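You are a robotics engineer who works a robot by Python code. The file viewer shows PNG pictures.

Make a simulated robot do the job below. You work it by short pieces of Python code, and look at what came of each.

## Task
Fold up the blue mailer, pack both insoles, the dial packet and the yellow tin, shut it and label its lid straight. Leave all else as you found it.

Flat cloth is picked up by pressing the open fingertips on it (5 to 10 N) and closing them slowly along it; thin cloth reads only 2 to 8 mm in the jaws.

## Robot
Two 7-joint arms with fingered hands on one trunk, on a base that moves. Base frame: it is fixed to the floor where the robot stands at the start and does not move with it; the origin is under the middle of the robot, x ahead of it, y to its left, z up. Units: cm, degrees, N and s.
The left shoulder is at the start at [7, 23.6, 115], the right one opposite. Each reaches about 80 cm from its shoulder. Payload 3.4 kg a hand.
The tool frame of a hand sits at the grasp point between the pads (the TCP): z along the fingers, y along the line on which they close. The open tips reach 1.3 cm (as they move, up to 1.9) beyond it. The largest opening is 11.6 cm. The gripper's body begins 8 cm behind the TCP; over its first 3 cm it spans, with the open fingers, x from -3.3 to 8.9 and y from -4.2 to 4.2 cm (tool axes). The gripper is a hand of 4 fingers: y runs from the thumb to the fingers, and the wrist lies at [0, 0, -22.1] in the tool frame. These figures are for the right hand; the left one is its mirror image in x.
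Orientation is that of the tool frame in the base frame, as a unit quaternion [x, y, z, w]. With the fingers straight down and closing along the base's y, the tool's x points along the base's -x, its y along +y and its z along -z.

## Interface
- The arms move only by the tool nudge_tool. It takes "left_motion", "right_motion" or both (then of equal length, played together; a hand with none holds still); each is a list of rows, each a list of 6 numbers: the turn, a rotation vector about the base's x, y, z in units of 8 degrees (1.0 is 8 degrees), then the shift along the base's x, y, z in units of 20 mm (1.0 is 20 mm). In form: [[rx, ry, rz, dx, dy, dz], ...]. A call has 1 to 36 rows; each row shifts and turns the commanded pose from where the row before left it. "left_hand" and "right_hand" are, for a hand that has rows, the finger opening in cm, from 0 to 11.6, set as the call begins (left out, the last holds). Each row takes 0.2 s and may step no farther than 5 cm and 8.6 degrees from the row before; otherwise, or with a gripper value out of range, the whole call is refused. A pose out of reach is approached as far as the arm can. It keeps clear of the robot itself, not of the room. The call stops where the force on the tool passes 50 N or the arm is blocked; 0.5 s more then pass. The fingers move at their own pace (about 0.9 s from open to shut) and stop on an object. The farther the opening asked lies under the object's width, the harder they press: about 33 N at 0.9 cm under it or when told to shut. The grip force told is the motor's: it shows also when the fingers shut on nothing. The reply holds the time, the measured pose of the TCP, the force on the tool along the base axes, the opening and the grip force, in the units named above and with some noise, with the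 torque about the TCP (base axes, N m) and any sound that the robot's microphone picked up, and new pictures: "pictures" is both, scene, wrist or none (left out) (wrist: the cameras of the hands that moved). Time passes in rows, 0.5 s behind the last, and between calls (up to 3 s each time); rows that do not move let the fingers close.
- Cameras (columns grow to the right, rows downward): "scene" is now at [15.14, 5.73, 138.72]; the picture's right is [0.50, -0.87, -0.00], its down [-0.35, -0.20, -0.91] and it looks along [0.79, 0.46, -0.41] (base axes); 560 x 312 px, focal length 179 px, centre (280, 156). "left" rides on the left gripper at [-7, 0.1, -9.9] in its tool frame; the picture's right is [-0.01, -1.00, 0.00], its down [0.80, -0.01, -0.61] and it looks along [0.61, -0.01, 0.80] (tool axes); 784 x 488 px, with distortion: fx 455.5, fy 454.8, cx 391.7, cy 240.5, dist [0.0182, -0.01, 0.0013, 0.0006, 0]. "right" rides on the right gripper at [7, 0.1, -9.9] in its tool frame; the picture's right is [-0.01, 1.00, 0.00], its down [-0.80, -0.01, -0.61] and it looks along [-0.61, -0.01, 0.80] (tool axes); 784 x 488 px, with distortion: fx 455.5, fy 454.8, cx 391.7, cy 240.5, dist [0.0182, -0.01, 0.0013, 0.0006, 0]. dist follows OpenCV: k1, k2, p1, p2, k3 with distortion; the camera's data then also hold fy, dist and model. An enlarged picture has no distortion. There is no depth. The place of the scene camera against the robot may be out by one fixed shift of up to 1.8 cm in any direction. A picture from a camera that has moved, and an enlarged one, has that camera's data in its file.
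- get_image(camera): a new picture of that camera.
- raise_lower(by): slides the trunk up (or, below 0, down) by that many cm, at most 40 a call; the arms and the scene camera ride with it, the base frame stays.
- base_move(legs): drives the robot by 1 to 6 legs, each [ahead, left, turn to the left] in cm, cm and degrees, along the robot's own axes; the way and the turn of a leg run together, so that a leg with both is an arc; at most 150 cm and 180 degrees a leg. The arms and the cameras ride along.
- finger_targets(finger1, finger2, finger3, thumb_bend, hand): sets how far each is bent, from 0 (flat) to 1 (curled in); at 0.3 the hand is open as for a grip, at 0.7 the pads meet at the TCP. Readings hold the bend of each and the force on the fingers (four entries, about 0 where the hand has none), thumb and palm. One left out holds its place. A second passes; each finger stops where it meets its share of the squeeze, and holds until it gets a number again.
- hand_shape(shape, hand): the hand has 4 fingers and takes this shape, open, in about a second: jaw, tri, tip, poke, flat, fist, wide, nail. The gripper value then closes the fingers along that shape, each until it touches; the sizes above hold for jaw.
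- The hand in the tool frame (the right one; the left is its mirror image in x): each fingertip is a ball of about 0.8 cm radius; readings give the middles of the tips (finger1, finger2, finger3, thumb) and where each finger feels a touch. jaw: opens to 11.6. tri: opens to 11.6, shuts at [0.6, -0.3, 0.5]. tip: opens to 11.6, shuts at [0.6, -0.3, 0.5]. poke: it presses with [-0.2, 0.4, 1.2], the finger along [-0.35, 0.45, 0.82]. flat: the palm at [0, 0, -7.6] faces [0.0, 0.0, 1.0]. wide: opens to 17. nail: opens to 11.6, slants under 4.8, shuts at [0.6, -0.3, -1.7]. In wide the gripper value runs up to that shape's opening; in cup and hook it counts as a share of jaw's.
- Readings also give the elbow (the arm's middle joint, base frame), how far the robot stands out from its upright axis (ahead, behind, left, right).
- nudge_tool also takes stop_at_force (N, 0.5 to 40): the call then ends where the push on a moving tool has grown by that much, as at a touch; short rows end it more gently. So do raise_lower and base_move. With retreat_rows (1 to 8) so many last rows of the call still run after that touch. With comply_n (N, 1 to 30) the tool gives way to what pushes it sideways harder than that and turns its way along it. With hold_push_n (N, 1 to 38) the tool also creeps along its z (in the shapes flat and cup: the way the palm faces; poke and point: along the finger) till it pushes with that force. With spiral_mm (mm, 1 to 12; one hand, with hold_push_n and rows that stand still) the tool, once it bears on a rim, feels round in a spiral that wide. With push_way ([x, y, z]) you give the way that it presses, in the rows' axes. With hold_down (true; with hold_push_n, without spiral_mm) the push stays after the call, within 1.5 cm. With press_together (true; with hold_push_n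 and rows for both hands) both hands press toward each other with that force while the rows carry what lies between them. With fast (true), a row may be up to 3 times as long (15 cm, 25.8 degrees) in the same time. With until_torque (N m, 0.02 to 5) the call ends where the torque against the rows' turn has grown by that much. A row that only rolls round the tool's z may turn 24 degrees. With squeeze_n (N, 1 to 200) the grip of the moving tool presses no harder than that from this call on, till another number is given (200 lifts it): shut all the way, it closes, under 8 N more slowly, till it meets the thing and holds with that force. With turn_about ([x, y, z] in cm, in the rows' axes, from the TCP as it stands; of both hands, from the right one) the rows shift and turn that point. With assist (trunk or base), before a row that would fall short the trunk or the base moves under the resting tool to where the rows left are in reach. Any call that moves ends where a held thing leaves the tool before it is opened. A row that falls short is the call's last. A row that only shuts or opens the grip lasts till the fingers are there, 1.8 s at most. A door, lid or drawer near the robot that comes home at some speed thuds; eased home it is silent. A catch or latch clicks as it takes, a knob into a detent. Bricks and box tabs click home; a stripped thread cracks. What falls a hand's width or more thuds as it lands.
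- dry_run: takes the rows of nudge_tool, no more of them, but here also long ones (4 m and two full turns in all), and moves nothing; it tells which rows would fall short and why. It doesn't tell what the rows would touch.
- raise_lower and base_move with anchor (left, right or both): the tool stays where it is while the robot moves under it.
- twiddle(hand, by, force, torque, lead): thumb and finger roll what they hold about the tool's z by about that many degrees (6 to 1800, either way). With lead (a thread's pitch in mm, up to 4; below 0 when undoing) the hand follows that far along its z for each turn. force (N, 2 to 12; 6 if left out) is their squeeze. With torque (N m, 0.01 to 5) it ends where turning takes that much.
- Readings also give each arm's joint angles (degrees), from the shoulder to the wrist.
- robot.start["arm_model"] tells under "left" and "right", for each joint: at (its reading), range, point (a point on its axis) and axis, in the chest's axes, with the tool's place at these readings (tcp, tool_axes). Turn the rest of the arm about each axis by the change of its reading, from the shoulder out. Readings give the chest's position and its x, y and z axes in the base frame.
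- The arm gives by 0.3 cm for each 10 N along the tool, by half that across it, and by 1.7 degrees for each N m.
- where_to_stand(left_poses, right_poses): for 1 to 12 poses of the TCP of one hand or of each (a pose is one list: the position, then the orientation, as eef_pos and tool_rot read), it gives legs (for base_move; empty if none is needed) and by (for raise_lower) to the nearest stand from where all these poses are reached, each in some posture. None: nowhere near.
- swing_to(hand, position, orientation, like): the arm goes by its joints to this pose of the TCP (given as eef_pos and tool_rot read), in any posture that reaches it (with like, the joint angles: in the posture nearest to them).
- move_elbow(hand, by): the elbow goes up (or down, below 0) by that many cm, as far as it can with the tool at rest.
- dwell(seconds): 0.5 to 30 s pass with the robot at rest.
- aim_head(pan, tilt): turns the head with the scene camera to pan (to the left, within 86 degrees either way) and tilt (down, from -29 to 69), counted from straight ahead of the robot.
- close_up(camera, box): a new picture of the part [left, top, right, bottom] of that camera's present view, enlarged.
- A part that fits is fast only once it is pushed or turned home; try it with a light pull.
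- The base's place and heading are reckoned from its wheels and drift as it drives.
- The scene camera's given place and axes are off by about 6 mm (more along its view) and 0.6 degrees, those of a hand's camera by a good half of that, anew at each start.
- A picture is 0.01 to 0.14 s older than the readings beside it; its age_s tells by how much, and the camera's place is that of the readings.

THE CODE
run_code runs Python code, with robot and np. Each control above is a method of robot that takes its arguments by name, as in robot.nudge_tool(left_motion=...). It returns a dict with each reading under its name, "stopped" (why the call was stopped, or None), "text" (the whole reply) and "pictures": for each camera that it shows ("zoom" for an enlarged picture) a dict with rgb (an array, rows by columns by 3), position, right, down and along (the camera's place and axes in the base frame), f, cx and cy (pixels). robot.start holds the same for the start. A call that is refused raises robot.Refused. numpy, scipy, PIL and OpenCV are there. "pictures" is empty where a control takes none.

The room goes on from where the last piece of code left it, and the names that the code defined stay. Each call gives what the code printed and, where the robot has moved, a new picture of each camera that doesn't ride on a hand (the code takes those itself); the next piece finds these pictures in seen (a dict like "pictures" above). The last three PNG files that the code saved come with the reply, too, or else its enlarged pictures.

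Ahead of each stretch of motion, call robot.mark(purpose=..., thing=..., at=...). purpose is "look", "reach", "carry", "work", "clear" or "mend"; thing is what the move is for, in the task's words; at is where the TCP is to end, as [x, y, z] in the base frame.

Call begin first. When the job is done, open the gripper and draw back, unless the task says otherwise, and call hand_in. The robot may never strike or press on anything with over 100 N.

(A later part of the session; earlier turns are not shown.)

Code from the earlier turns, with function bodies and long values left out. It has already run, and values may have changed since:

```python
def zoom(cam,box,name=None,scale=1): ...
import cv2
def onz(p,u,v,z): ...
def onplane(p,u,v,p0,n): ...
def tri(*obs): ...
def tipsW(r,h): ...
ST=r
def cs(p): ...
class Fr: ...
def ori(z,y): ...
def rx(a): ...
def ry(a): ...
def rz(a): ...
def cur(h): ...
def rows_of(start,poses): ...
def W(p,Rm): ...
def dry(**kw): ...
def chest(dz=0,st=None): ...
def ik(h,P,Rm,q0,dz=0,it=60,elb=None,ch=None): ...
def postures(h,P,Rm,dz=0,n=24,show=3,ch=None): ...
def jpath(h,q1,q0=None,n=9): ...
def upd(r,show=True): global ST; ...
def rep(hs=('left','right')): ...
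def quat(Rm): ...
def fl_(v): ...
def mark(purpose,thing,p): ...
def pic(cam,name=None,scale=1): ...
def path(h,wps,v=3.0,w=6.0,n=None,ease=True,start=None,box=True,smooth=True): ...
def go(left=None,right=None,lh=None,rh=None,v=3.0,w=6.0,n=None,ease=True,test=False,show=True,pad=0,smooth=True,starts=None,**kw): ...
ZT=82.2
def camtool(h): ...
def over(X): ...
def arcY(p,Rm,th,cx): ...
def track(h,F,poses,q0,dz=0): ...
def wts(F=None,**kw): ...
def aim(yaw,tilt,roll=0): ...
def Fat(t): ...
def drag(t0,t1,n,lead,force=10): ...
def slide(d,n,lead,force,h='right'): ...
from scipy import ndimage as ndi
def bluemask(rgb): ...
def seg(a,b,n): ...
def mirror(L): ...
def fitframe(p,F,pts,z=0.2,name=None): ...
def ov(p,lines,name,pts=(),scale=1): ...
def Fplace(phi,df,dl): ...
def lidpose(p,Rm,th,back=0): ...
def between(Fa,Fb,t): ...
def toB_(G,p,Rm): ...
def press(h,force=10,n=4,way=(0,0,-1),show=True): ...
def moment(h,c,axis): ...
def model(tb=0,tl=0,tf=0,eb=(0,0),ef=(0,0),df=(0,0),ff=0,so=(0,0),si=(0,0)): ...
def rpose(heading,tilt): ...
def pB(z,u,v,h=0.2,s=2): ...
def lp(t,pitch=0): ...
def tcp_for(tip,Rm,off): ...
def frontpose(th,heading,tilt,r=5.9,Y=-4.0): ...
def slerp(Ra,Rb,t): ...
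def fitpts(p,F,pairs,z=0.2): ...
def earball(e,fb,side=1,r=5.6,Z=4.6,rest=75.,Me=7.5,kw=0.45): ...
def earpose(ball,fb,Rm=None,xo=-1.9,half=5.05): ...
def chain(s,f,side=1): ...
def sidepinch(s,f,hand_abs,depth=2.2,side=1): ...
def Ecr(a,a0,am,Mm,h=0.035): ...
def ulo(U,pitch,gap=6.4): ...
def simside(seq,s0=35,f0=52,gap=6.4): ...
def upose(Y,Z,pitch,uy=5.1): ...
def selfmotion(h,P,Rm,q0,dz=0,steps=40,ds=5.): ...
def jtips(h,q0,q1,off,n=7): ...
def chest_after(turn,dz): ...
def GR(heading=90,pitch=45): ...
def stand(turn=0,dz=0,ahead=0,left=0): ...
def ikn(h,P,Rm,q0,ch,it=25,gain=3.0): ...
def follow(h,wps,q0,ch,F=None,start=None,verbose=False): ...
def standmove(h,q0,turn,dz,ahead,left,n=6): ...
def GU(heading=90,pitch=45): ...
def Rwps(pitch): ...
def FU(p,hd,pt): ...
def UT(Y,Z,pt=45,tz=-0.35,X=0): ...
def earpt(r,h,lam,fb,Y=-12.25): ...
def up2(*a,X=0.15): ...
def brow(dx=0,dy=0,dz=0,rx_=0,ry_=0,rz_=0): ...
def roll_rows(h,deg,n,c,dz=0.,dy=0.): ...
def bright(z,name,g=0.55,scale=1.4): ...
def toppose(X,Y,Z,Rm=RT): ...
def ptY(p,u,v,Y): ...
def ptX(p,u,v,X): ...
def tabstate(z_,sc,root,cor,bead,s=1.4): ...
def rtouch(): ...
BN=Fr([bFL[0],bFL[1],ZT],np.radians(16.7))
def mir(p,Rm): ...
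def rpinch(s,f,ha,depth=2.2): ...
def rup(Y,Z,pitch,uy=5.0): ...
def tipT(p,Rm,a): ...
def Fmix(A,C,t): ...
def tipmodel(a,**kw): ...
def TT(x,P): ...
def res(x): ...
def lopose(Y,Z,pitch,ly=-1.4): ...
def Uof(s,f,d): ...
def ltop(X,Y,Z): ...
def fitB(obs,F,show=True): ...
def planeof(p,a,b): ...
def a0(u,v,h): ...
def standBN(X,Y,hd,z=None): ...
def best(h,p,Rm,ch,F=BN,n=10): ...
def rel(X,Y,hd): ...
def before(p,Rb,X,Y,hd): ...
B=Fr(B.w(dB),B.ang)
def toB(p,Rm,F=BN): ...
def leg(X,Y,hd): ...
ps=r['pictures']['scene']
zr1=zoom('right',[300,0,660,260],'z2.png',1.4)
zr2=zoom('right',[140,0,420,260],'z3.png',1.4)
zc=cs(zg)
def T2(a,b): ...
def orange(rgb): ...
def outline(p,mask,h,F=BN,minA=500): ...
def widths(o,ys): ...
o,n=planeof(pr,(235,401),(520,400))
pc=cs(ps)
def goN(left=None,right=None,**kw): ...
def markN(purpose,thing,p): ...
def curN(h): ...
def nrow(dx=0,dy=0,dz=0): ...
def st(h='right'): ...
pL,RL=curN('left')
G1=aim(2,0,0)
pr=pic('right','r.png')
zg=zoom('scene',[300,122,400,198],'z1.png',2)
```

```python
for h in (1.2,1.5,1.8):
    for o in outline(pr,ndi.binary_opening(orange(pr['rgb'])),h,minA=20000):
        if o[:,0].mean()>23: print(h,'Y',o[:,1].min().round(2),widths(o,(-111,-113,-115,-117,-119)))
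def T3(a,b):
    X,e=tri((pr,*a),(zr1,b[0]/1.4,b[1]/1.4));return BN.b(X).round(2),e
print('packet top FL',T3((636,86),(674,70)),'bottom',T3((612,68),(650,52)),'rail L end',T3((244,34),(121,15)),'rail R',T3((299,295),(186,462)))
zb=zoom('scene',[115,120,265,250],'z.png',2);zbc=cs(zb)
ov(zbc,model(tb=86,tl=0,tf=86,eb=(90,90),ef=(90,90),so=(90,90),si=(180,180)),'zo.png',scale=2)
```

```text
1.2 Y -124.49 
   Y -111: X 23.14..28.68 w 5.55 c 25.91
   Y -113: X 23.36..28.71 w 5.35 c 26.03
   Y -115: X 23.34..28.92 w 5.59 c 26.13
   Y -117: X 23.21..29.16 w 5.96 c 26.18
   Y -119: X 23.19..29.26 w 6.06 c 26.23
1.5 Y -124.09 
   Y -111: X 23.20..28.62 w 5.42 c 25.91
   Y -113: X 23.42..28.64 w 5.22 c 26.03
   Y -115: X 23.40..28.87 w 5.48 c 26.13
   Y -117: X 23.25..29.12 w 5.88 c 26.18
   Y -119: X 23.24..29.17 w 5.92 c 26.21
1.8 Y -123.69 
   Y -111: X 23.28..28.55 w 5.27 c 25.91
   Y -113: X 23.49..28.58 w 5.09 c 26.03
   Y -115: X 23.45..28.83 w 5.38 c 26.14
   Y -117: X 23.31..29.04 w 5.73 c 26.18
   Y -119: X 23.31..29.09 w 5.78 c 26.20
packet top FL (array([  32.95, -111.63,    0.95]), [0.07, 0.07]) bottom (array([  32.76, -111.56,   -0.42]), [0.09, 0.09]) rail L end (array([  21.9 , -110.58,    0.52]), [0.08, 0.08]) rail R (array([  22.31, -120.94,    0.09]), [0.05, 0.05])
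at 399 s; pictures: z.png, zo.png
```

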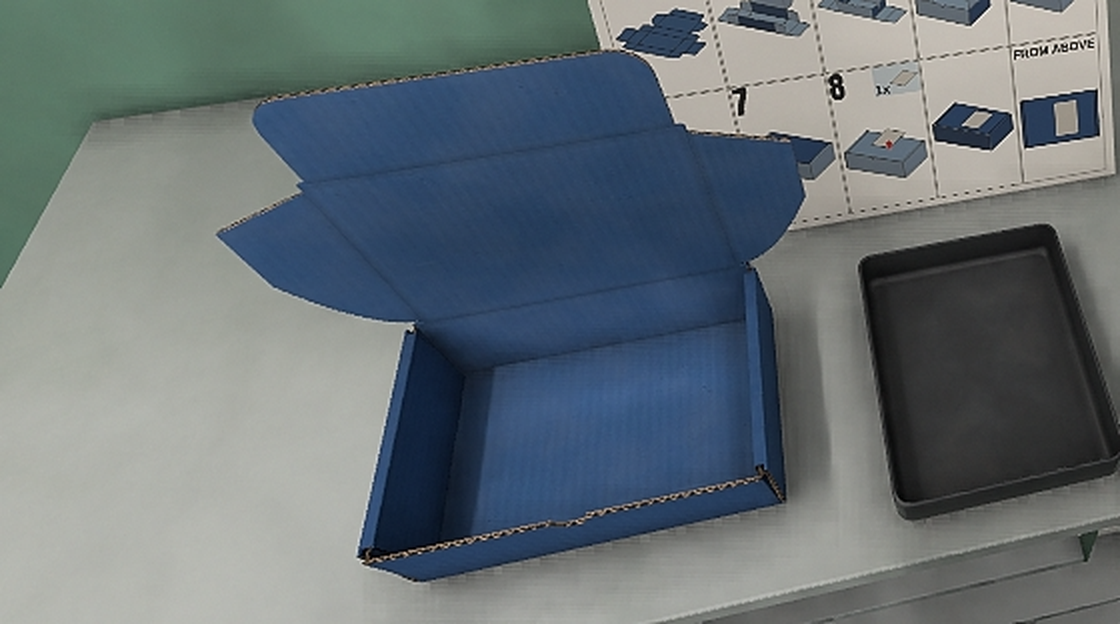

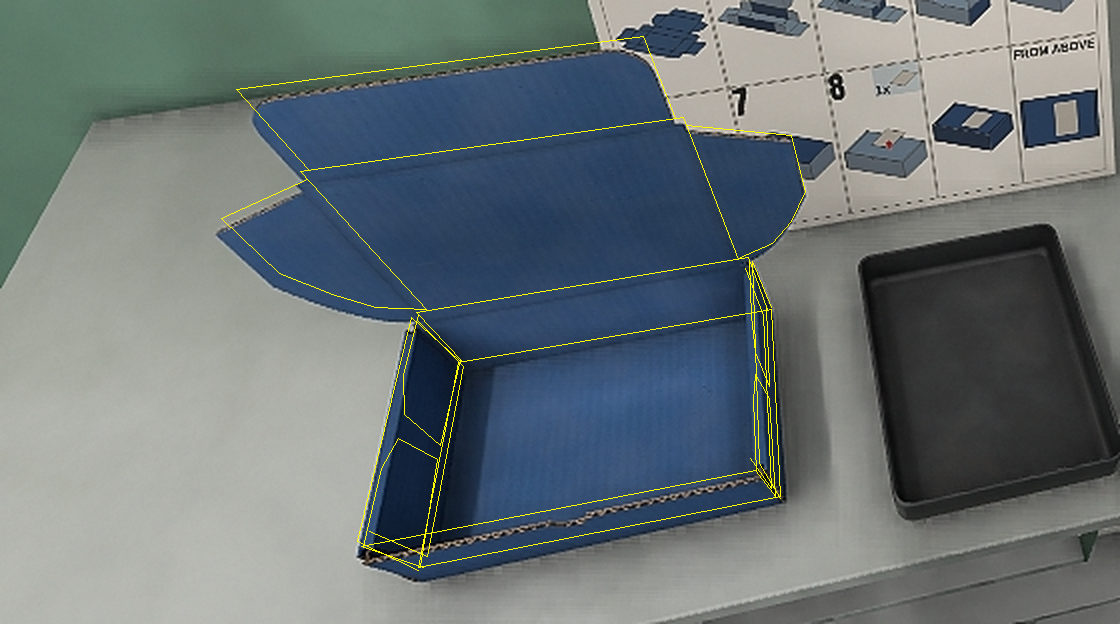

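```python
B=Fr(B.w([-0.6,0,0]),B.ang)
upd(robot.nudge_tool(right_motion=[nrow(0,0,-0.5)]*4+[nrow(0,0,-0.25)]*7,stop_at_force=2.0),False);st()
pr=pic('right','r.png')
```

```text
t 400.7 stopped in row 8 (right hand): the force on the tool changed by as much as was asked; the commanded pose now lies on the row's line, as far along as the tool got right BN [  25.9  -114.56    1.92] z [ 0. -0. -1.] F [ 0.4 -0.1  0.3] gap 7.26 grip 0.2 ff [0.0, 0.1, 0.0, 0.0, 0.1, 0.0] q [ 50.  86. -91.  75. 100. -50.   9.]
   tips [[30.37, -112.39, 1.47], [30.45, -116.25, 1.39], [21.54, -116.63, 1.39], [21.4, -112.82, 1.55]] []
at 401 s; pictures: scene, r.png
```

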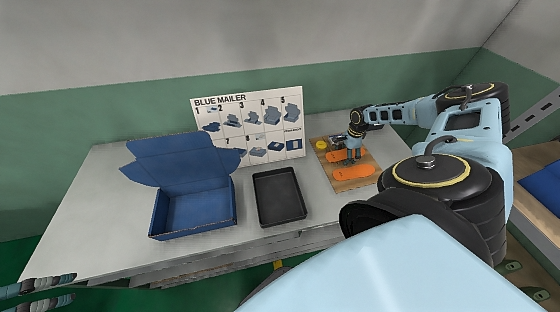

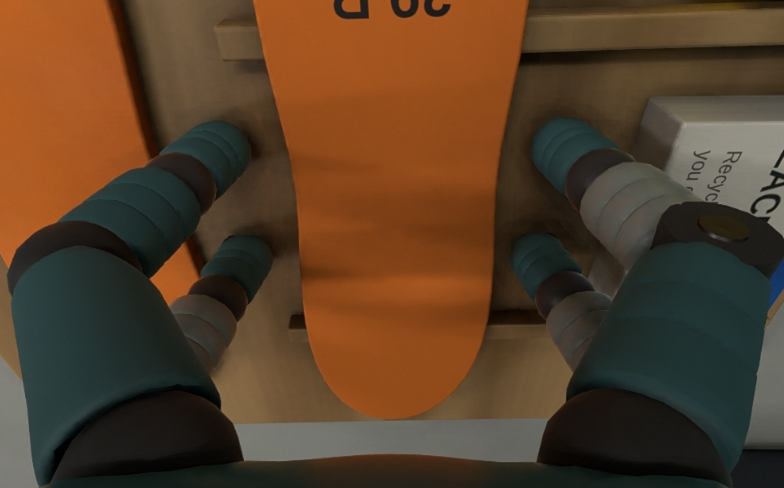

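```python
for h in (0.9,1.2,1.5):
    for o in outline(pr,ndi.binary_opening(orange(pr['rgb'])),h,minA=20000):
        if o[:,0].mean()>23: print(h,'Y',o[:,1].min().round(2),widths(o,(-111,-113,-115,-117,-119)))
zg=zoom('scene',[328,143,372,177],'z1.png',2)
print(ST['text'])
```

```text
0.9 Y -125.04 
   Y -111: X 23.02..28.75 w 5.73 c 25.88
   Y -113: X 23.27..28.73 w 5.46 c 26.00
   Y -115: X 23.27..28.85 w 5.58 c 26.06
   Y -117: X 23.50..29.19 w 5.68 c 26.35
   Y -119: X 23.10..29.30 w 6.20 c 26.20
1.2 Y -124.55 
   Y -111: X 23.11..28.66 w 5.55 c 25.88
   Y -113: X 23.35..28.65 w 5.30 c 26.00
   Y -115: X 23.33..28.83 w 5.50 c 26.08
   Y -117: X 23.24..29.11 w 5.87 c 26.17
   Y -119: X 23.18..29.21 w 6.03 c 26.19
1.5 Y -124.06 
   Y -111: X 23.19..28.57 w 5.38 c 25.88
   Y -113: X 23.43..28.58 w 5.15 c 26.00
   Y -115: X 23.39..28.77 w 5.37 c 26.08
   Y -117: X 23.28..29.06 w 5.77 c 26.17
   Y -119: X 23.25..29.11 w 5.86 c 26.18
clock: 400.7
left_eef_pos: [20.43, 75.03, 103.87]
left_tool_rot: [0.94, 0.304, 0.048, 0.148]
left_force: [0.2, 0.4, 0.6]
left_wrist_torque: [-0.02, 0.0, -0.02]
left_finger_gap: 11.53
left_grasp_force: 0.1
left_shape: jaw
left_bend: [0.3, 0.3, 0.3, 0.31]
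left_finger forces: [0.0, 0.1, 0.1, 0.1, 0.1, 0.1]
left_fingertips: [[-1.85, 6.38, 0.49], [1.91, 6.62, 0.53], [1.91, -6.63, 0.53], [-1.77, -6.61, 0.43]]
left_joint angles: [35.8, 87.6, -41.5, 119.8, 102.0, -78.6, -67.4]
left_elbow: [-13.12, 72.0, 127.25]
right_eef_pos: [77.98, 5.1, 84.12]
right_tool_rot: [0.584, 0.812, 0.0, 0.001]
right_force: [0.4, 0.0, 0.3]
right_wrist_torque: [0.01, 0.01, 0.0]
right_finger_gap: 7.26
right_grasp_force: 0.2
right_shape: wide
right_bend: [0.45, 0.45, 0.44, 0.45]
right_finger forces: [0.0, 0.1, 0.0, 0.0, 0.1, 0.0]
right_fingertips: [[2.02, 4.53, 0.45], [-1.84, 4.49, 0.54], [-1.93, -4.43, 0.53], [1.88, -4.45, 0.36]]
right_joint angles: [49.5, 86.4, -90.7, 74.7, 100.1, -49.6, 8.6]
right_elbow: [55.64, -3.21, 125.58]
right joints allow a turn about the tool's z of: [160.0, -180.0]
trunk travel left (down, up): [-79.2, 14.8]
robot x, y, heading: [13.96, 27.25, 42.1]
stands out: [42.9, 26.3, 57.2, 65.1]
chest position: [13.88, 27.28, 128.48]
chest axes: [[0.7379, 0.6749, -0.0016], [-0.6749, 0.7379, 0.0006], [0.0016, 0.0006, 1.0]]
head pan, tilt: [-37.9, 52.0]
stopped in row 8 (right hand): the force on the tool changed by as much as was asked; the commanded pose now lies on the row's line, as far along as the tool got
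at 401 s; pictures: z1.png
```

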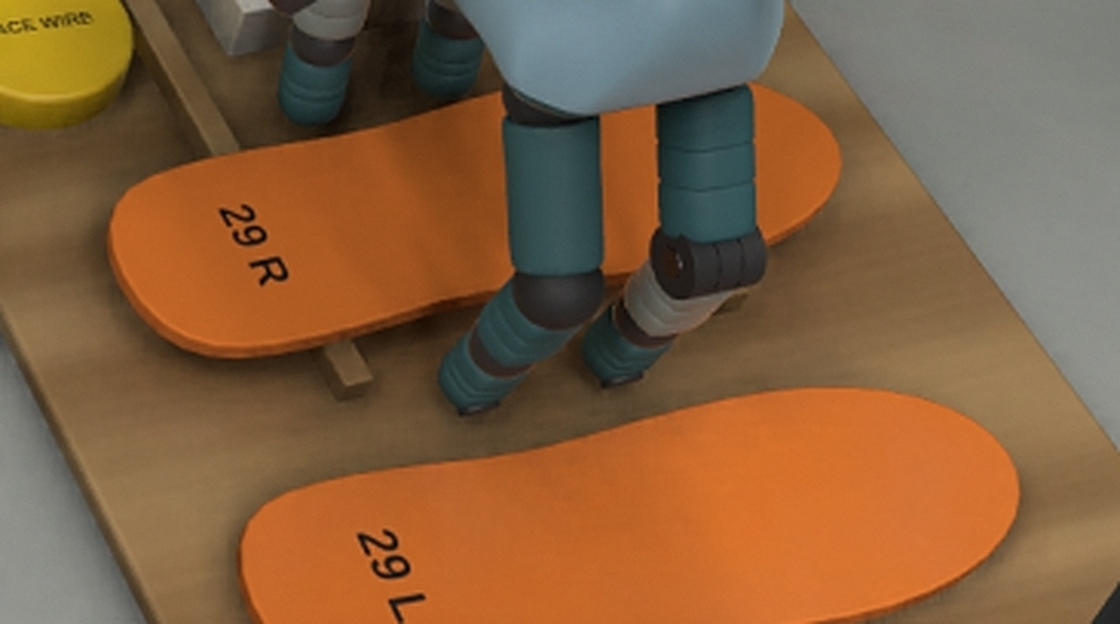

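```python
upd(robot.nudge_tool(right_motion=[nrow(0.1,0,0)]+[[0.]*6]*4,right_hand=0.0,squeeze_n=8),False);st()
pr=pic('right','r0.png')
markN('carry','right insole',[14.7,-52,2.2])
upd(robot.nudge_tool(right_motion=[nrow(0,0,0.5),nrow(0,0,0.9),nrow(0,0,1.2)]),False);st()
pr=pic('right','r.png');zg=zoom('scene',[328,143,372,177],'z1.png',2)
```

```text
t 402.3 None right BN [  25.94 -114.54    1.94] z [-0. -0. -1.] F [-1.3 -0.1  1.8] gap 5.76 grip 4.7 ff [0.6, 0.5, 2.3, 0.0, 0.4, 0.1] q [ 50.  86. -91.  74. 100. -50.   8.]
   tips [[29.64, -112.49, 1.41], [29.78, -116.33, 1.44], [22.25, -116.58, 1.44], [22.26, -112.79, 1.44]] ['right_touch: [[1.98, 3.09, 0.54], [-1.76, 3.57, 0.95], [-1.87, -3.86, 1.26], [1.81, -2.97, 0.61]]']
t 403.4 None right BN [  26.08 -114.18    4.43] z [ 0. -0. -1.] F [ 0.1  0.5 -0.6] gap 5.39 grip 7.7 ff [6.7, 6.8, 6.4, 0.0, 6.9, 0.0] q [ 51.  90. -89.  78.  98. -53.  10.]
   tips [[29.47, -112.18, 3.97], [29.75, -115.94, 3.96], [22.6, -116.18, 3.84], [22.63, -112.39, 4.04]] ['right_touch: [[1.87, 2.99, 0.48], [-1.93, 3.06, 0.48], [-1.93, -2.96, 0.48], [1.8, -2.85, 0.52]]']
at 403 s; pictures: scene, r0.png, r.png, z1.png
```

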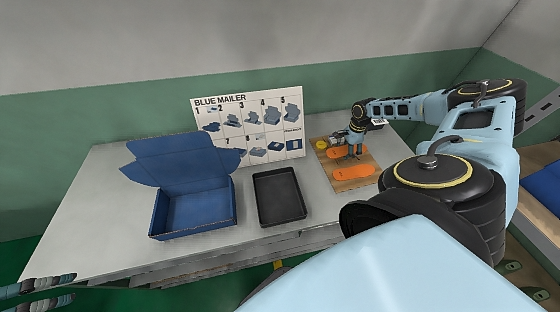

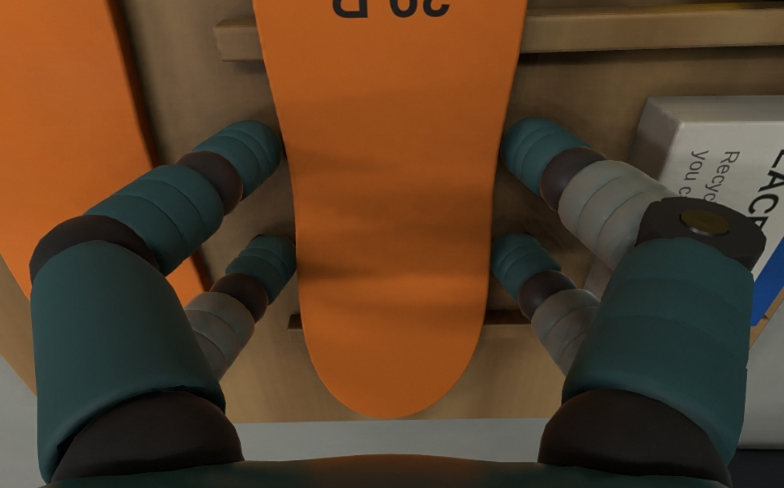

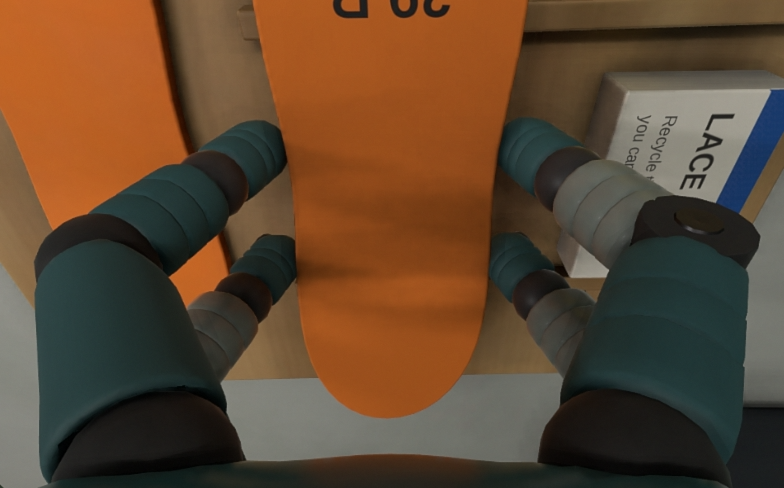

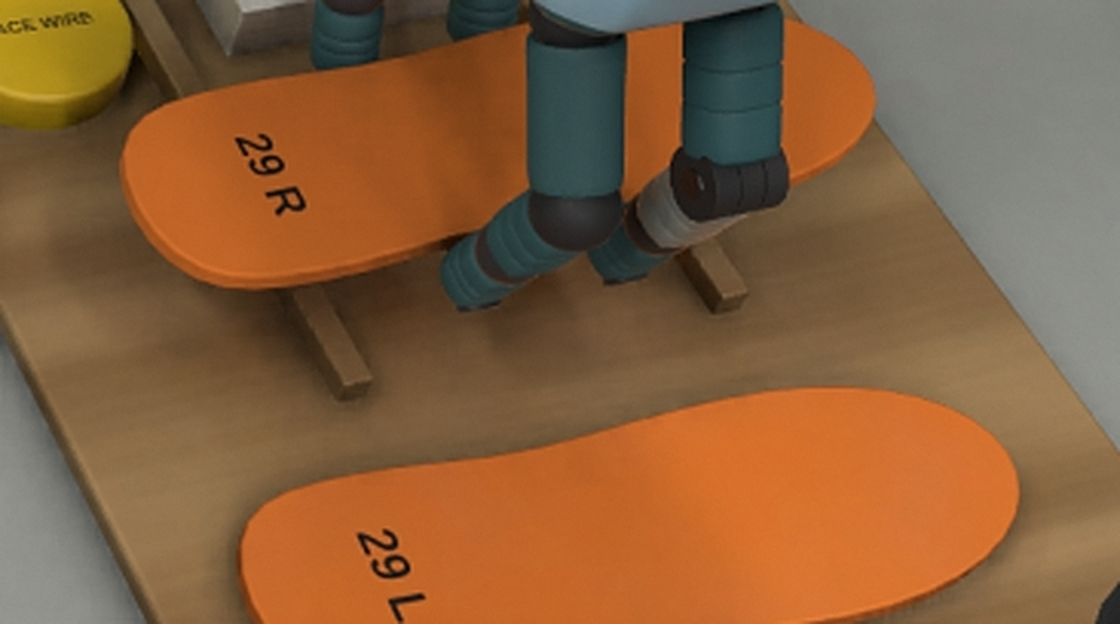

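```python
def frB(p,Rm): return BN.b(B.w(np.array(p,float))),BN.R.T@B.wR(Rm)
pT,RT_=frB([0.7,0.4,10.5],aim(0,0,0));print(pT)
goN(right=[([23.5,-112,8.5],G1),([16,-97,12],G1),([13,-76,12.5],RT_),([13.6,-58,12],RT_),(pT,RT_)],v=4.0,show=False);st()
pr=pic('right','r.png');zb=zoom('scene',[115,120,265,250],'z.png',2)
ov(pr,model(tb=86,tl=0,tf=86,eb=(90,90),ef=(90,90),so=(90,90),si=(180,180)),'ro.png')
```

```text
[ 14.63 -51.69  10.5 ]
t 409.2 None right BN [ 14.73 -51.95  10.69] z [-0.    0.01 -1.  ] F [ 0.1  1.  -0.2] gap 5.39 grip 8.1 ff [6.5, 6.6, 6.3, 0.0, 6.7, 0.0] q [ 66.   7. -81.  68.  66. -86.  87.]
   tips [[18.22, -50.12, 10.22], [18.31, -53.88, 10.18], [11.16, -53.76, 10.11], [11.38, -49.99, 10.34]] ['right_touch: [[1.81, 3.05, 0.55], [-1.91, 3.0, 0.46], [-1.86, -2.96, 0.52], [1.84, -2.9, 0.48]]']
at 409 s; pictures: scene, r.png, z.png, ro.png
```

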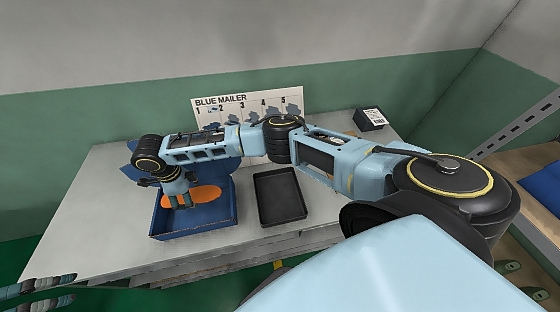

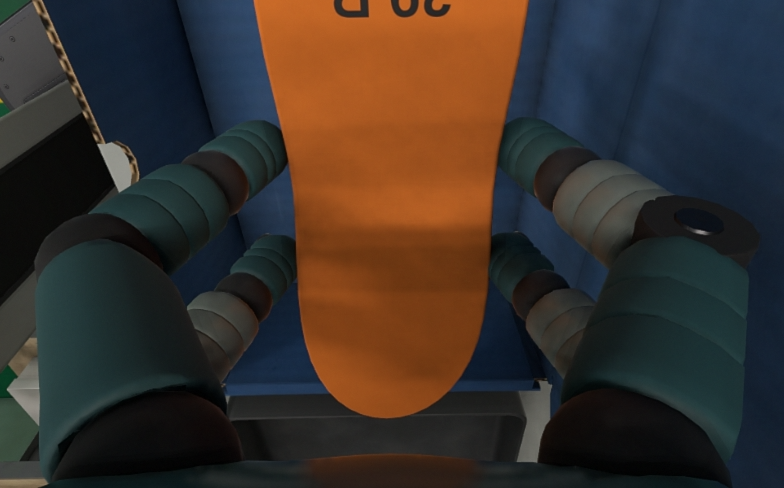

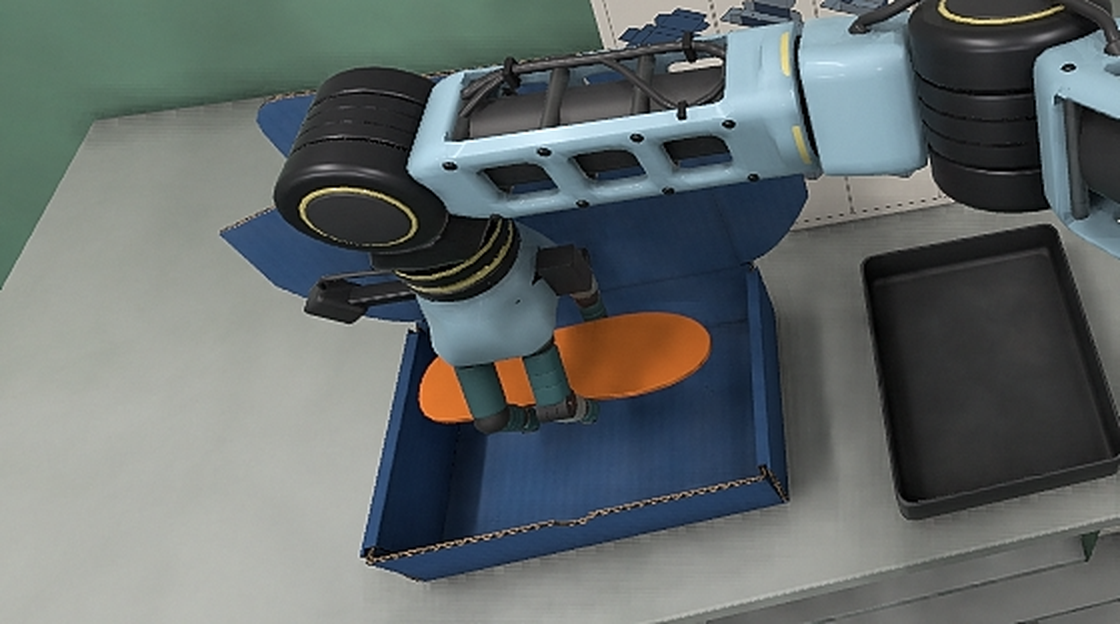

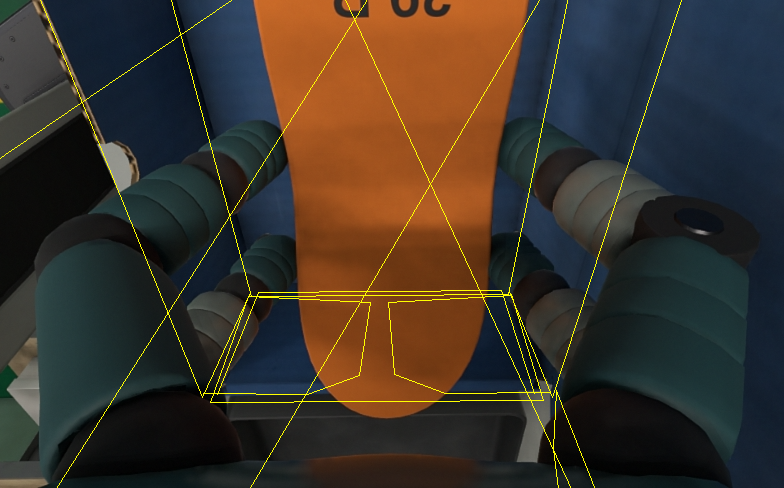

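```python
print('notch',B.b(onz(pr,103,142,ZT+7.45)).round(2),B.b(onz(pr,120,190,ZT+7.45)).round(2),'R wall',B.b(onz(pr,500,382,ZT+7.65)).round(2),'floor creases',B.b(onz(pr,212,125,ZT+0.35)).round(2),B.b(onz(pr,542,100,ZT+0.35)).round(2))
B=Fr(B.w([-0.1,0.5,0]),B.ang)
G0=aim(0,0,0)
go(right=[([0.7,0.5,2.4],G0)],v=2.0,show=False)
upd(robot.nudge_tool(right_motion=[brow(0,0,-0.25)]*6,stop_at_force=2.0),False);st();print(B.b(cur('right')[0]))
pr=pic('right','r.png')
```

```text
notch [-8.05  1.14  7.45] [-8.16 -0.58  7.45] R wall [  5.78 -10.9    7.65] floor creases [-7.53 -1.31  0.35] [ 7.62 -0.27  0.35]
t 412.6 stopped in row 6 (right hand): the force on the tool changed by as much as was asked; the commanded pose now lies on the row's line, as far along as the tool got right BN [ 14.64 -51.08   1.41] z [ 0. -0. -1.] F [-0.5  0.   0.5] gap 5.36 grip 8.0 ff [7.3, 7.0, 6.8, 0.0, 7.3, 0.0] q [ 59.  -2. -84.  50.  61. -76.  81.]
   tips [[18.12, -49.25, 0.95], [18.22, -53.01, 0.94], [11.07, -52.91, 0.82], [11.28, -49.13, 1.02]] ['right_touch: [[1.9, 3.0, 0.5], [-1.9, 3.05, 0.5], [-1.97, -2.88, 0.54], [1.76, -2.91, 0.48]]']
[0.8  0.5  1.41]
at 413 s; pictures: scene, r.png
```

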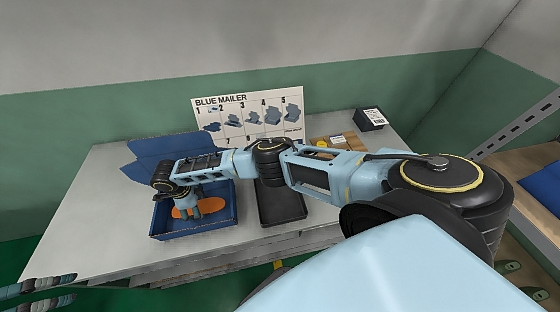

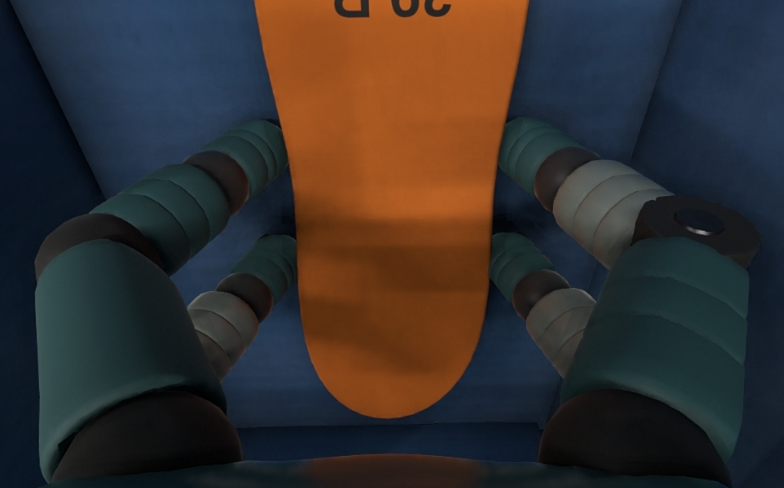

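```python
mark('clear','right insole',[0.3,-2,11])
upd(robot.nudge_tool(right_motion=[brow(0,0,0.1),[0.]*6],right_hand=7.0),False)
pr=pic('right','r0.png')
G2=aim(-0.6,0,0)
markN('reach','left insole',[16.9,-114.1,1.9])
goN(right=[frB([0.6,0.3,7],G0),frB([0,-3,11],G0),([13.2,-72,11.5],G2),([15,-100,9.5],G2),([16.8,-112.5,6],G2),([16.9,-114.1,3.0],G2)],v=4.2,show=False);st()
pr=pic('right','r.png');zb=zoom('scene',[115,120,265,250],'z.png',2)
for h in (0.7,):
    for o in outline(pr,ndi.binary_opening(orange(pr['rgb'])),h,minA=20000):
        print(h,'Y',o[:,1].min().round(2),widths(o,(-111,-112,-113,-115,-116,-117,-119)))
```

```text
t 419.3 None right BN [  16.74 -114.01    2.77] z [-0.01 -0.   -1.  ] F [-0.3  0.2  0. ] gap 6.97 grip 0.1 ff [0.0, 0.0, 0.0, 0.0, 0.0, 0.1] q [ 43. 101. -93.  98.  93. -40.  22.]
   tips [[21.08, -112.14, 2.19], [21.04, -116.04, 2.32], [12.44, -115.94, 2.29], [12.42, -112.15, 2.48]] []
0.7 Y -124.03 
   Y -111: X 14.15..19.59 w 5.43 c 16.87
   Y -112: X 14.20..19.51 w 5.31 c 16.85
   Y -113: X 14.21..19.45 w 5.25 c 16.83
   Y -115: X 14.05..19.56 w 5.51 c 16.80
   Y -116: X 13.96..19.65 w 5.69 c 16.80
   Y -117: X 13.87..19.75 w 5.88 c 16.81
   Y -119: X 13.87..19.80 w 5.93 c 16.84
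at 419 s; pictures: scene, r0.png, r.png, z.png
```

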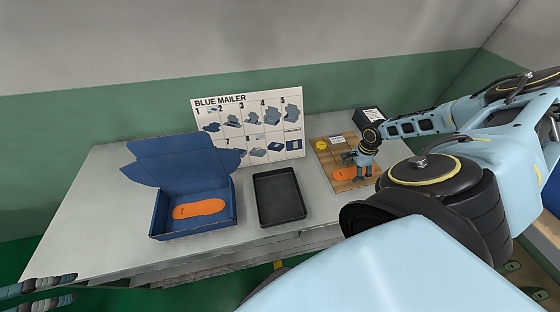

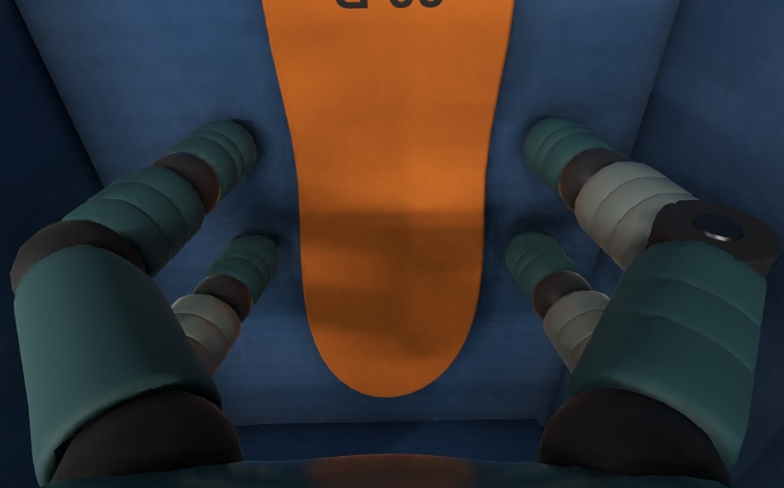

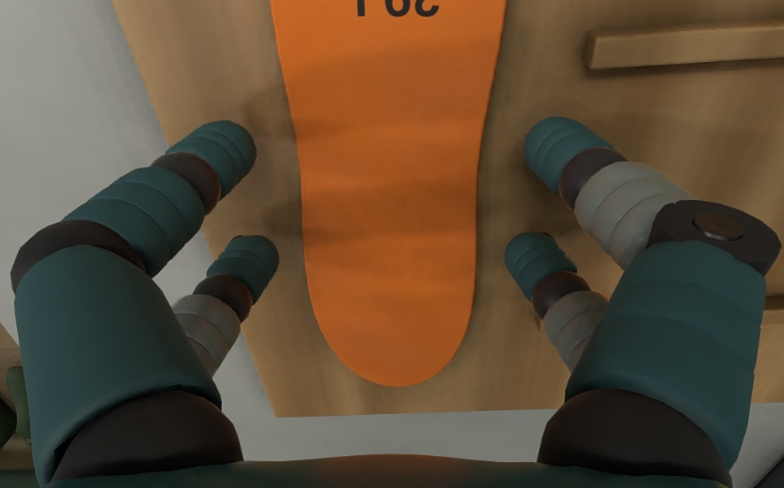

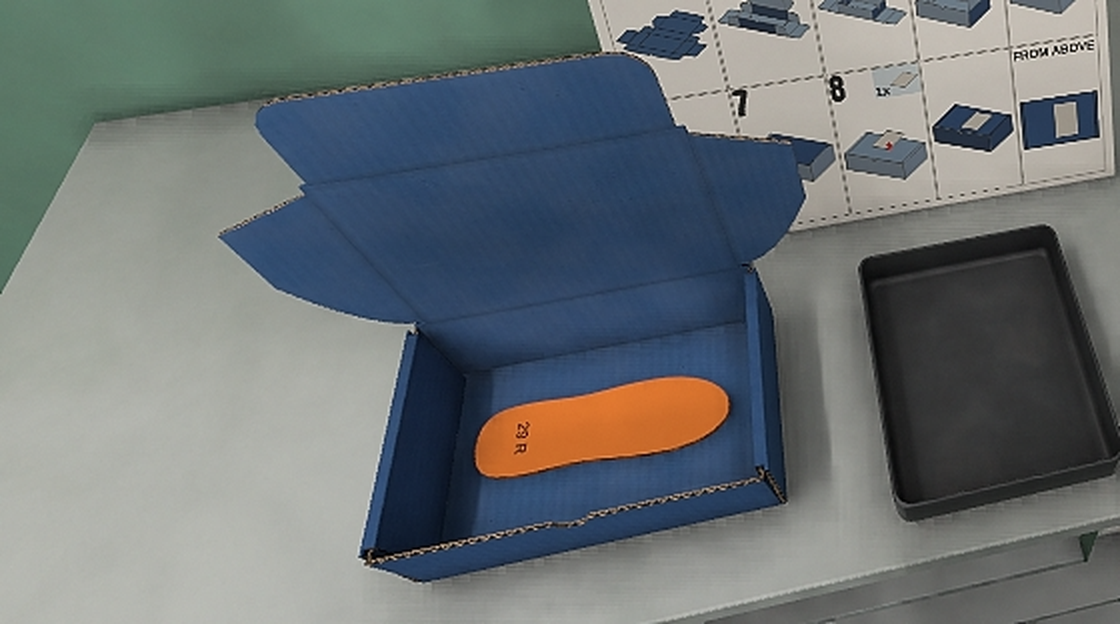

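```python
upd(robot.nudge_tool(right_motion=[nrow(0.03,0,-0.4)]*2+[nrow(0,0,-0.2)]*5,stop_at_force=3.0),False);st()
upd(robot.nudge_tool(right_motion=[[0.]*6]*8,right_hand=0.0,squeeze_n=8,hold_push_n=4),False);st()
pr=pic('right','r0.png');zg=zoom('scene',[328,153,372,187],'z1.png',2)
```

```text
t 421.0 stopped in row 6 (right hand): the force on the tool changed by as much as was asked; the commanded pose now lies on the row's line, as far along as the tool got right BN [  16.82 -113.97    1.93] z [-0.  0. -1.] F [0.6 0.7 1.4] gap 6.93 grip 0.1 ff [0.9, 0.8, 0.1, 0.0, 0.1, 0.1] q [ 42. 100. -94.  97.  93. -39.  22.]
   tips [[21.16, -112.08, 1.37], [21.12, -115.98, 1.5], [12.52, -115.91, 1.43], [12.49, -112.12, 1.62]] ['right_touch: [[1.96, 4.7, 1.33], [-1.84, 4.79, 1.34], -, -]']
t 424.0 None right BN [  16.83 -114.02    1.97] z [-0.01 -0.   -1.  ] F [-0.3 -0.   3.9] gap 5.1 grip 4.6 ff [4.4, 4.1, 4.7, 0.0, 3.8, 0.0] q [ 42.  99. -94.  96.  93. -39.  22.]
   tips [[20.55, -112.09, 1.53], [20.45, -115.93, 1.5], [13.55, -115.88, 1.44], [13.72, -112.14, 1.58]] ['right_touch: [[1.92, 3.16, 0.78], [-1.78, 3.22, 0.75], [-1.9, -2.81, 0.94], [1.81, -2.59, 0.78]]']
at 424 s; pictures: scene, r0.png, z1.png
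```

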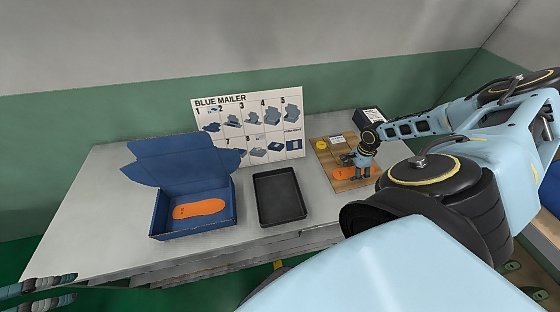

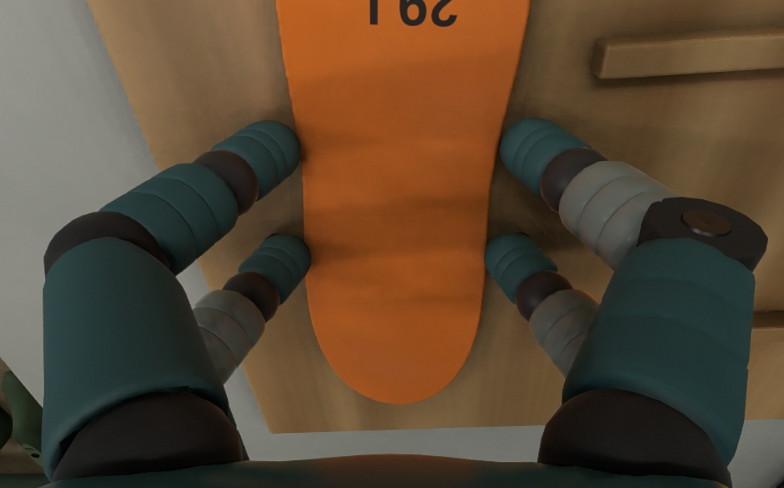

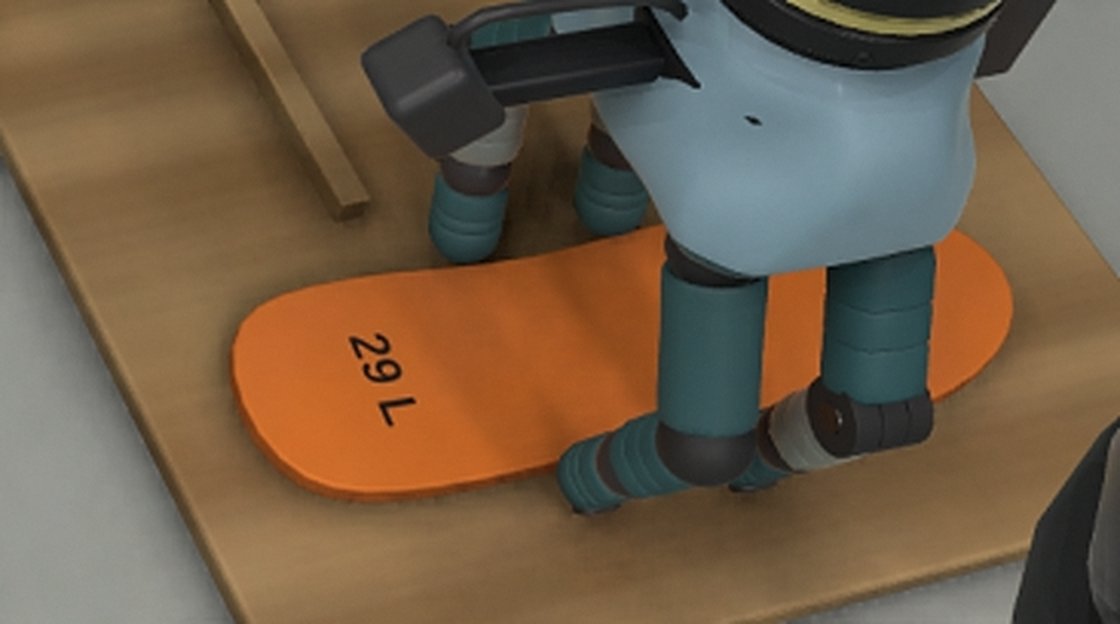

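```python
markN('carry','left insole',[14.6,-51.1,1.6])
upd(robot.nudge_tool(right_motion=[nrow(0,0,0.4),nrow(0,0,0.8),nrow(0,0,0.8),nrow(0,0,0.8)]),False);st()
pr=pic('right','r.png')
```

```text
t 425.7 stopped in row 4 (right hand): the held thing left the tool; the commanded pose is now the measured one right BN [  16.78 -113.97    4.44] z [-0.01 -0.   -1.  ] F [-0.2  0.9  0.3] gap 1.88 grip 0.0 ff [0.1, 0.1, 0.0, 0.0, 0.1, 0.0] q [ 43. 103. -91. 100.  93. -42.  21.]
   tips [[18.56, -111.97, 4.09], [18.58, -115.85, 4.09], [15.29, -115.86, 4.04], [15.13, -112.06, 4.04]] []
at 426 s; pictures: scene, r.png
```

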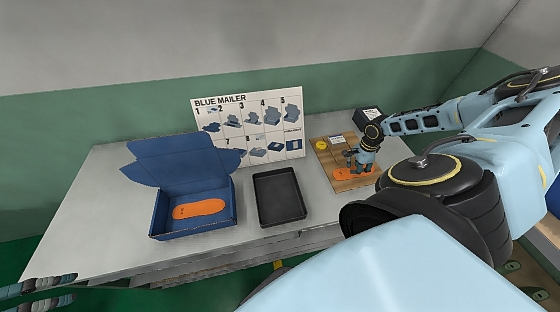

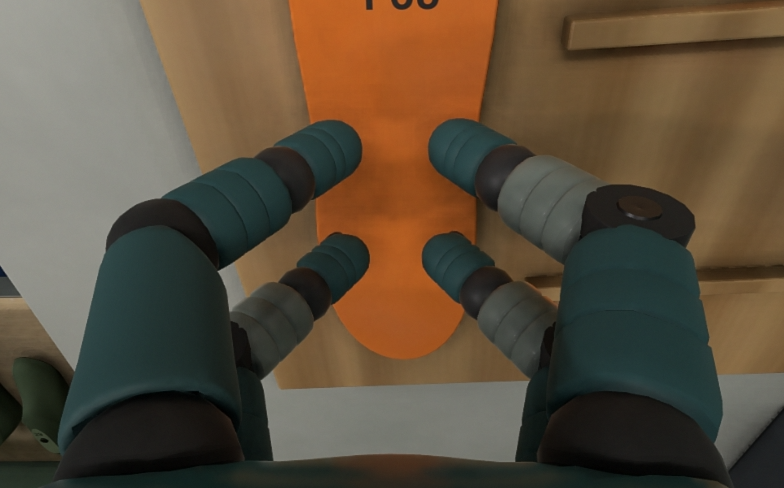

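```python
for o in outline(pr,ndi.binary_opening(orange(pr['rgb'])),0.7,minA=15000):
    print('Y',o[:,1].min().round(2),widths(o,(-110,-111,-117,-119,-121)))
print('rail end',BN.b(onz(pr,566,17,ZT+0.85)).round(2),BN.b(onz(pr,564,48,ZT+0.85)).round(2),'board front',BN.b(onz(pr,140,0,ZT+0.25)).round(2),BN.b(onz(pr,279,389,ZT+0.25)).round(2))
zg=zoom('scene',[312,143,384,197],'z1.png',2);zc=cs(zg)
m=ndi.binary_opening(orange(zc['rgb']))
for o in outline(zc,m,1.05,minA=500): print('scene',o[:,1].max().round(2),o[:,1].min().round(2),widths(o,(-106,-107,-108,-109,-110)))
```

```text
Y -124.45 
   Y -110: X 14.29..19.88 w 5.59 c 17.09
   Y -111: X 14.33..19.83 w 5.50 c 17.08
   Y -117: X 14.14..20.01 w 5.87 c 17.07
   Y -119: X 15.82..18.33 w 2.51 c 17.07
   Y -121: X 14.40..19.88 w 5.47 c 17.14
rail end [  21.73 -109.75    0.85] [  21.85 -110.54    0.85] board front [  10.1  -109.27    0.25] [  10.94 -127.36    0.25]
scene -105.53 -124.66 
   Y -106: X 15.06..19.04 w 3.98 c 17.05
   Y -107: X 14.52..19.80 w 5.29 c 17.16
   Y -108: X 14.31..20.06 w 5.76 c 17.18
   Y -109: X 14.23..20.16 w 5.92 c 17.19
   Y -110: X 14.30..20.14 w 5.84 c 17.22
at 426 s; pictures: z1.png
```

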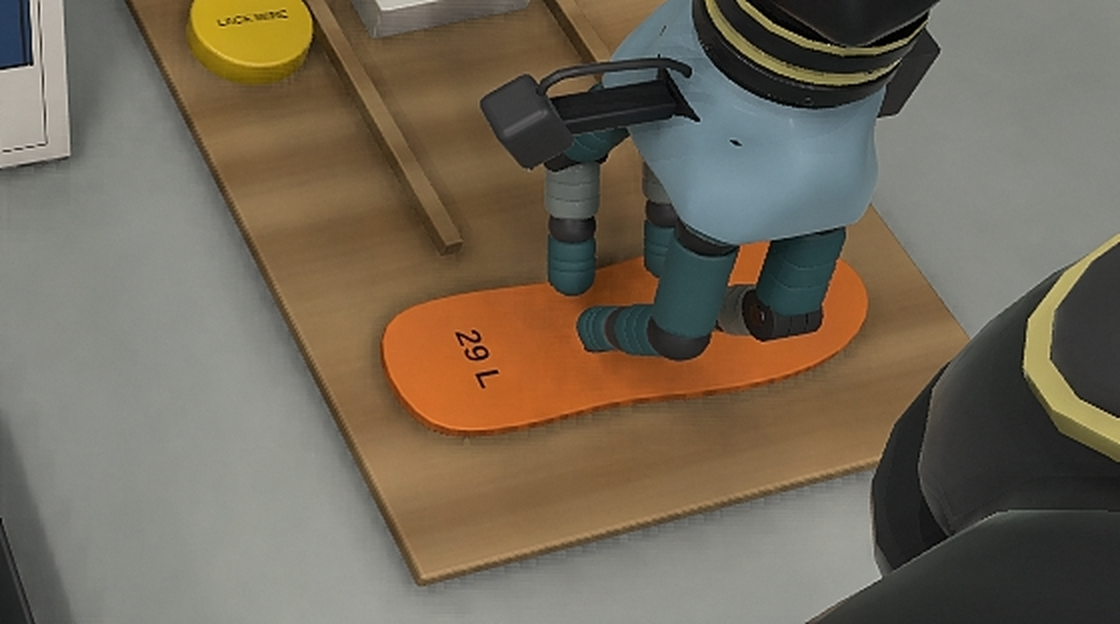

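```python
for uv in ((420,578),(272,262),(130,0)): print('board left',BN.b(onz(zc,uv[0]/2,uv[1]/2,ZT+0.6)).round(2))
markN('mend','left insole',[17.0,-100.0,1.95])
goN(right=[([17.0,-110.6,3.9],G2),([17.0,-109.75,2.9],G2),([17.0,-109.7,2.3],G2)],rh=6.5,v=1.3,show=False);st()
upd(robot.nudge_tool(right_motion=[nrow(0,0,-0.2)]*4,stop_at_force=2.5),False);st()
pr=pic('right','r0.png')
```

```text
board left [   9.8  -103.76    0.6 ]
board left [  23.26 -103.51    0.6 ]
board left [  37.16 -102.46    0.6 ]
t 427.7 None right BN [  17.06 -109.9     2.48] z [ 0. -0. -1.] F [ 0.6  0.5 -1.1] gap 6.44 grip 0.1 ff [0.0, 0.0, 0.1, 0.0, 0.1, 0.1] q [ 42.  98. -90. 103.  85. -42.  33.]
   tips [[21.08, -108.01, 1.94], [20.98, -111.83, 1.96], [13.08, -111.74, 2.02], [13.14, -107.99, 1.96]] []
t 429.1 stopped in row 4 (right hand): the force on the tool changed by as much as was asked; the commanded pose now lies on the row's line, as far along as the tool got right BN [  17.11 -109.7     1.89] z [ 0. -0. -1.] F [ 0.9 -0.3 -0.2] gap 6.46 grip 0.1 ff [0.1, 0.0, 0.0, 0.0, 0.0, 0.1] q [ 41.  98. -90. 102.  84. -41.  33.]
   tips [[21.13, -107.8, 1.36], [21.03, -111.62, 1.37], [13.13, -111.53, 1.42], [13.04, -107.75, 1.37]] []
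at 429 s; pictures: scene, r0.png
```

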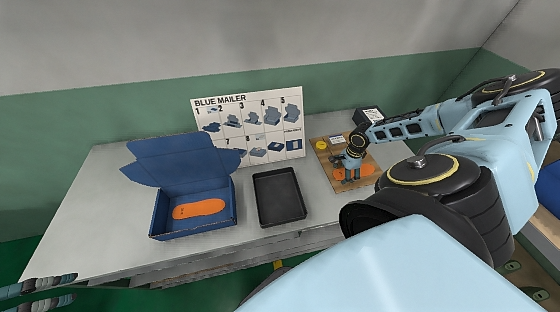

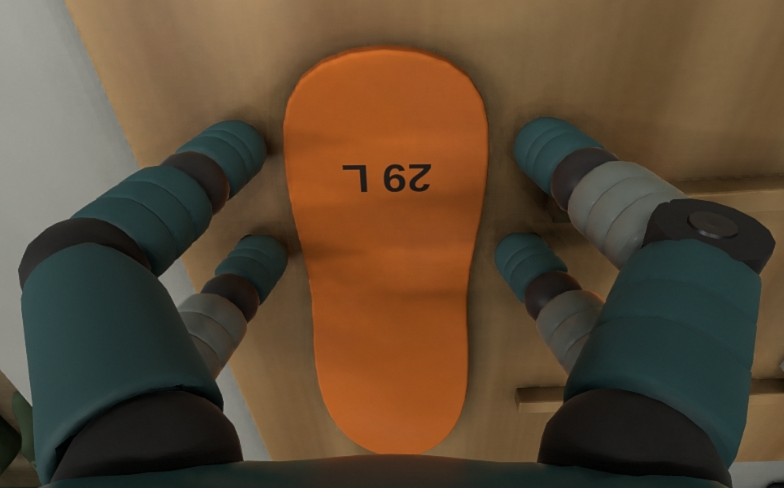

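```python
upd(robot.nudge_tool(right_motion=[[0.]*6]*4,right_hand=0.0,squeeze_n=4),False);st()
dys=np.diff(np.concatenate([[0],9.6*(lambda t:t-0.8*np.sin(2*np.pi*t)/(2*np.pi))(np.arange(1,10)/9)]))
upd(robot.nudge_tool(right_motion=[nrow(-0.01*d,d,0) for d in dys]),False);st()
pr=pic('right','r0.png');zg=zoom('scene',[304,148,376,202],'z1.png',2)
```

```text
t 430.6 None right BN [  17.08 -109.71    2.01] z [ 0. -0. -1.] F [0.5 0.4 1.1] gap 5.06 grip 4.0 ff [2.2, 3.1, 2.8, 0.0, 2.4, 0.0] q [ 41.  98. -90. 102.  84. -41.  33.]
   tips [[20.39, -107.87, 1.59], [20.43, -111.67, 1.5], [13.69, -111.6, 1.54], [13.85, -107.79, 1.65]] ['right_touch: [[1.71, 2.72, 0.85], [-1.93, 2.9, 0.76], [-1.86, -2.95, 0.79], [1.81, -2.84, 0.72]]']
t 432.8 stopped in row 9 (right hand): the held thing left the tool; the commanded pose is now the measured one right BN [  17.11 -100.75    2.14] z [ 0. -0. -1.] F [-0.5  1.6  1.7] gap 4.54 grip 3.5 ff [0.1, 1.8, 1.8, 0.0, 0.0, 0.0] q [ 42.  90. -86. 110.  72. -49.  52.]
   tips [[19.83, -98.8, 1.74], [20.35, -102.64, 1.78], [13.9, -102.63, 1.74], [14.19, -98.89, 1.73]] ['right_touch: [-, [-1.9, 2.8, 1.01], [-1.9, -2.86, 1.01], -]']
at 434 s; pictures: scene, r0.png, z1.png
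```

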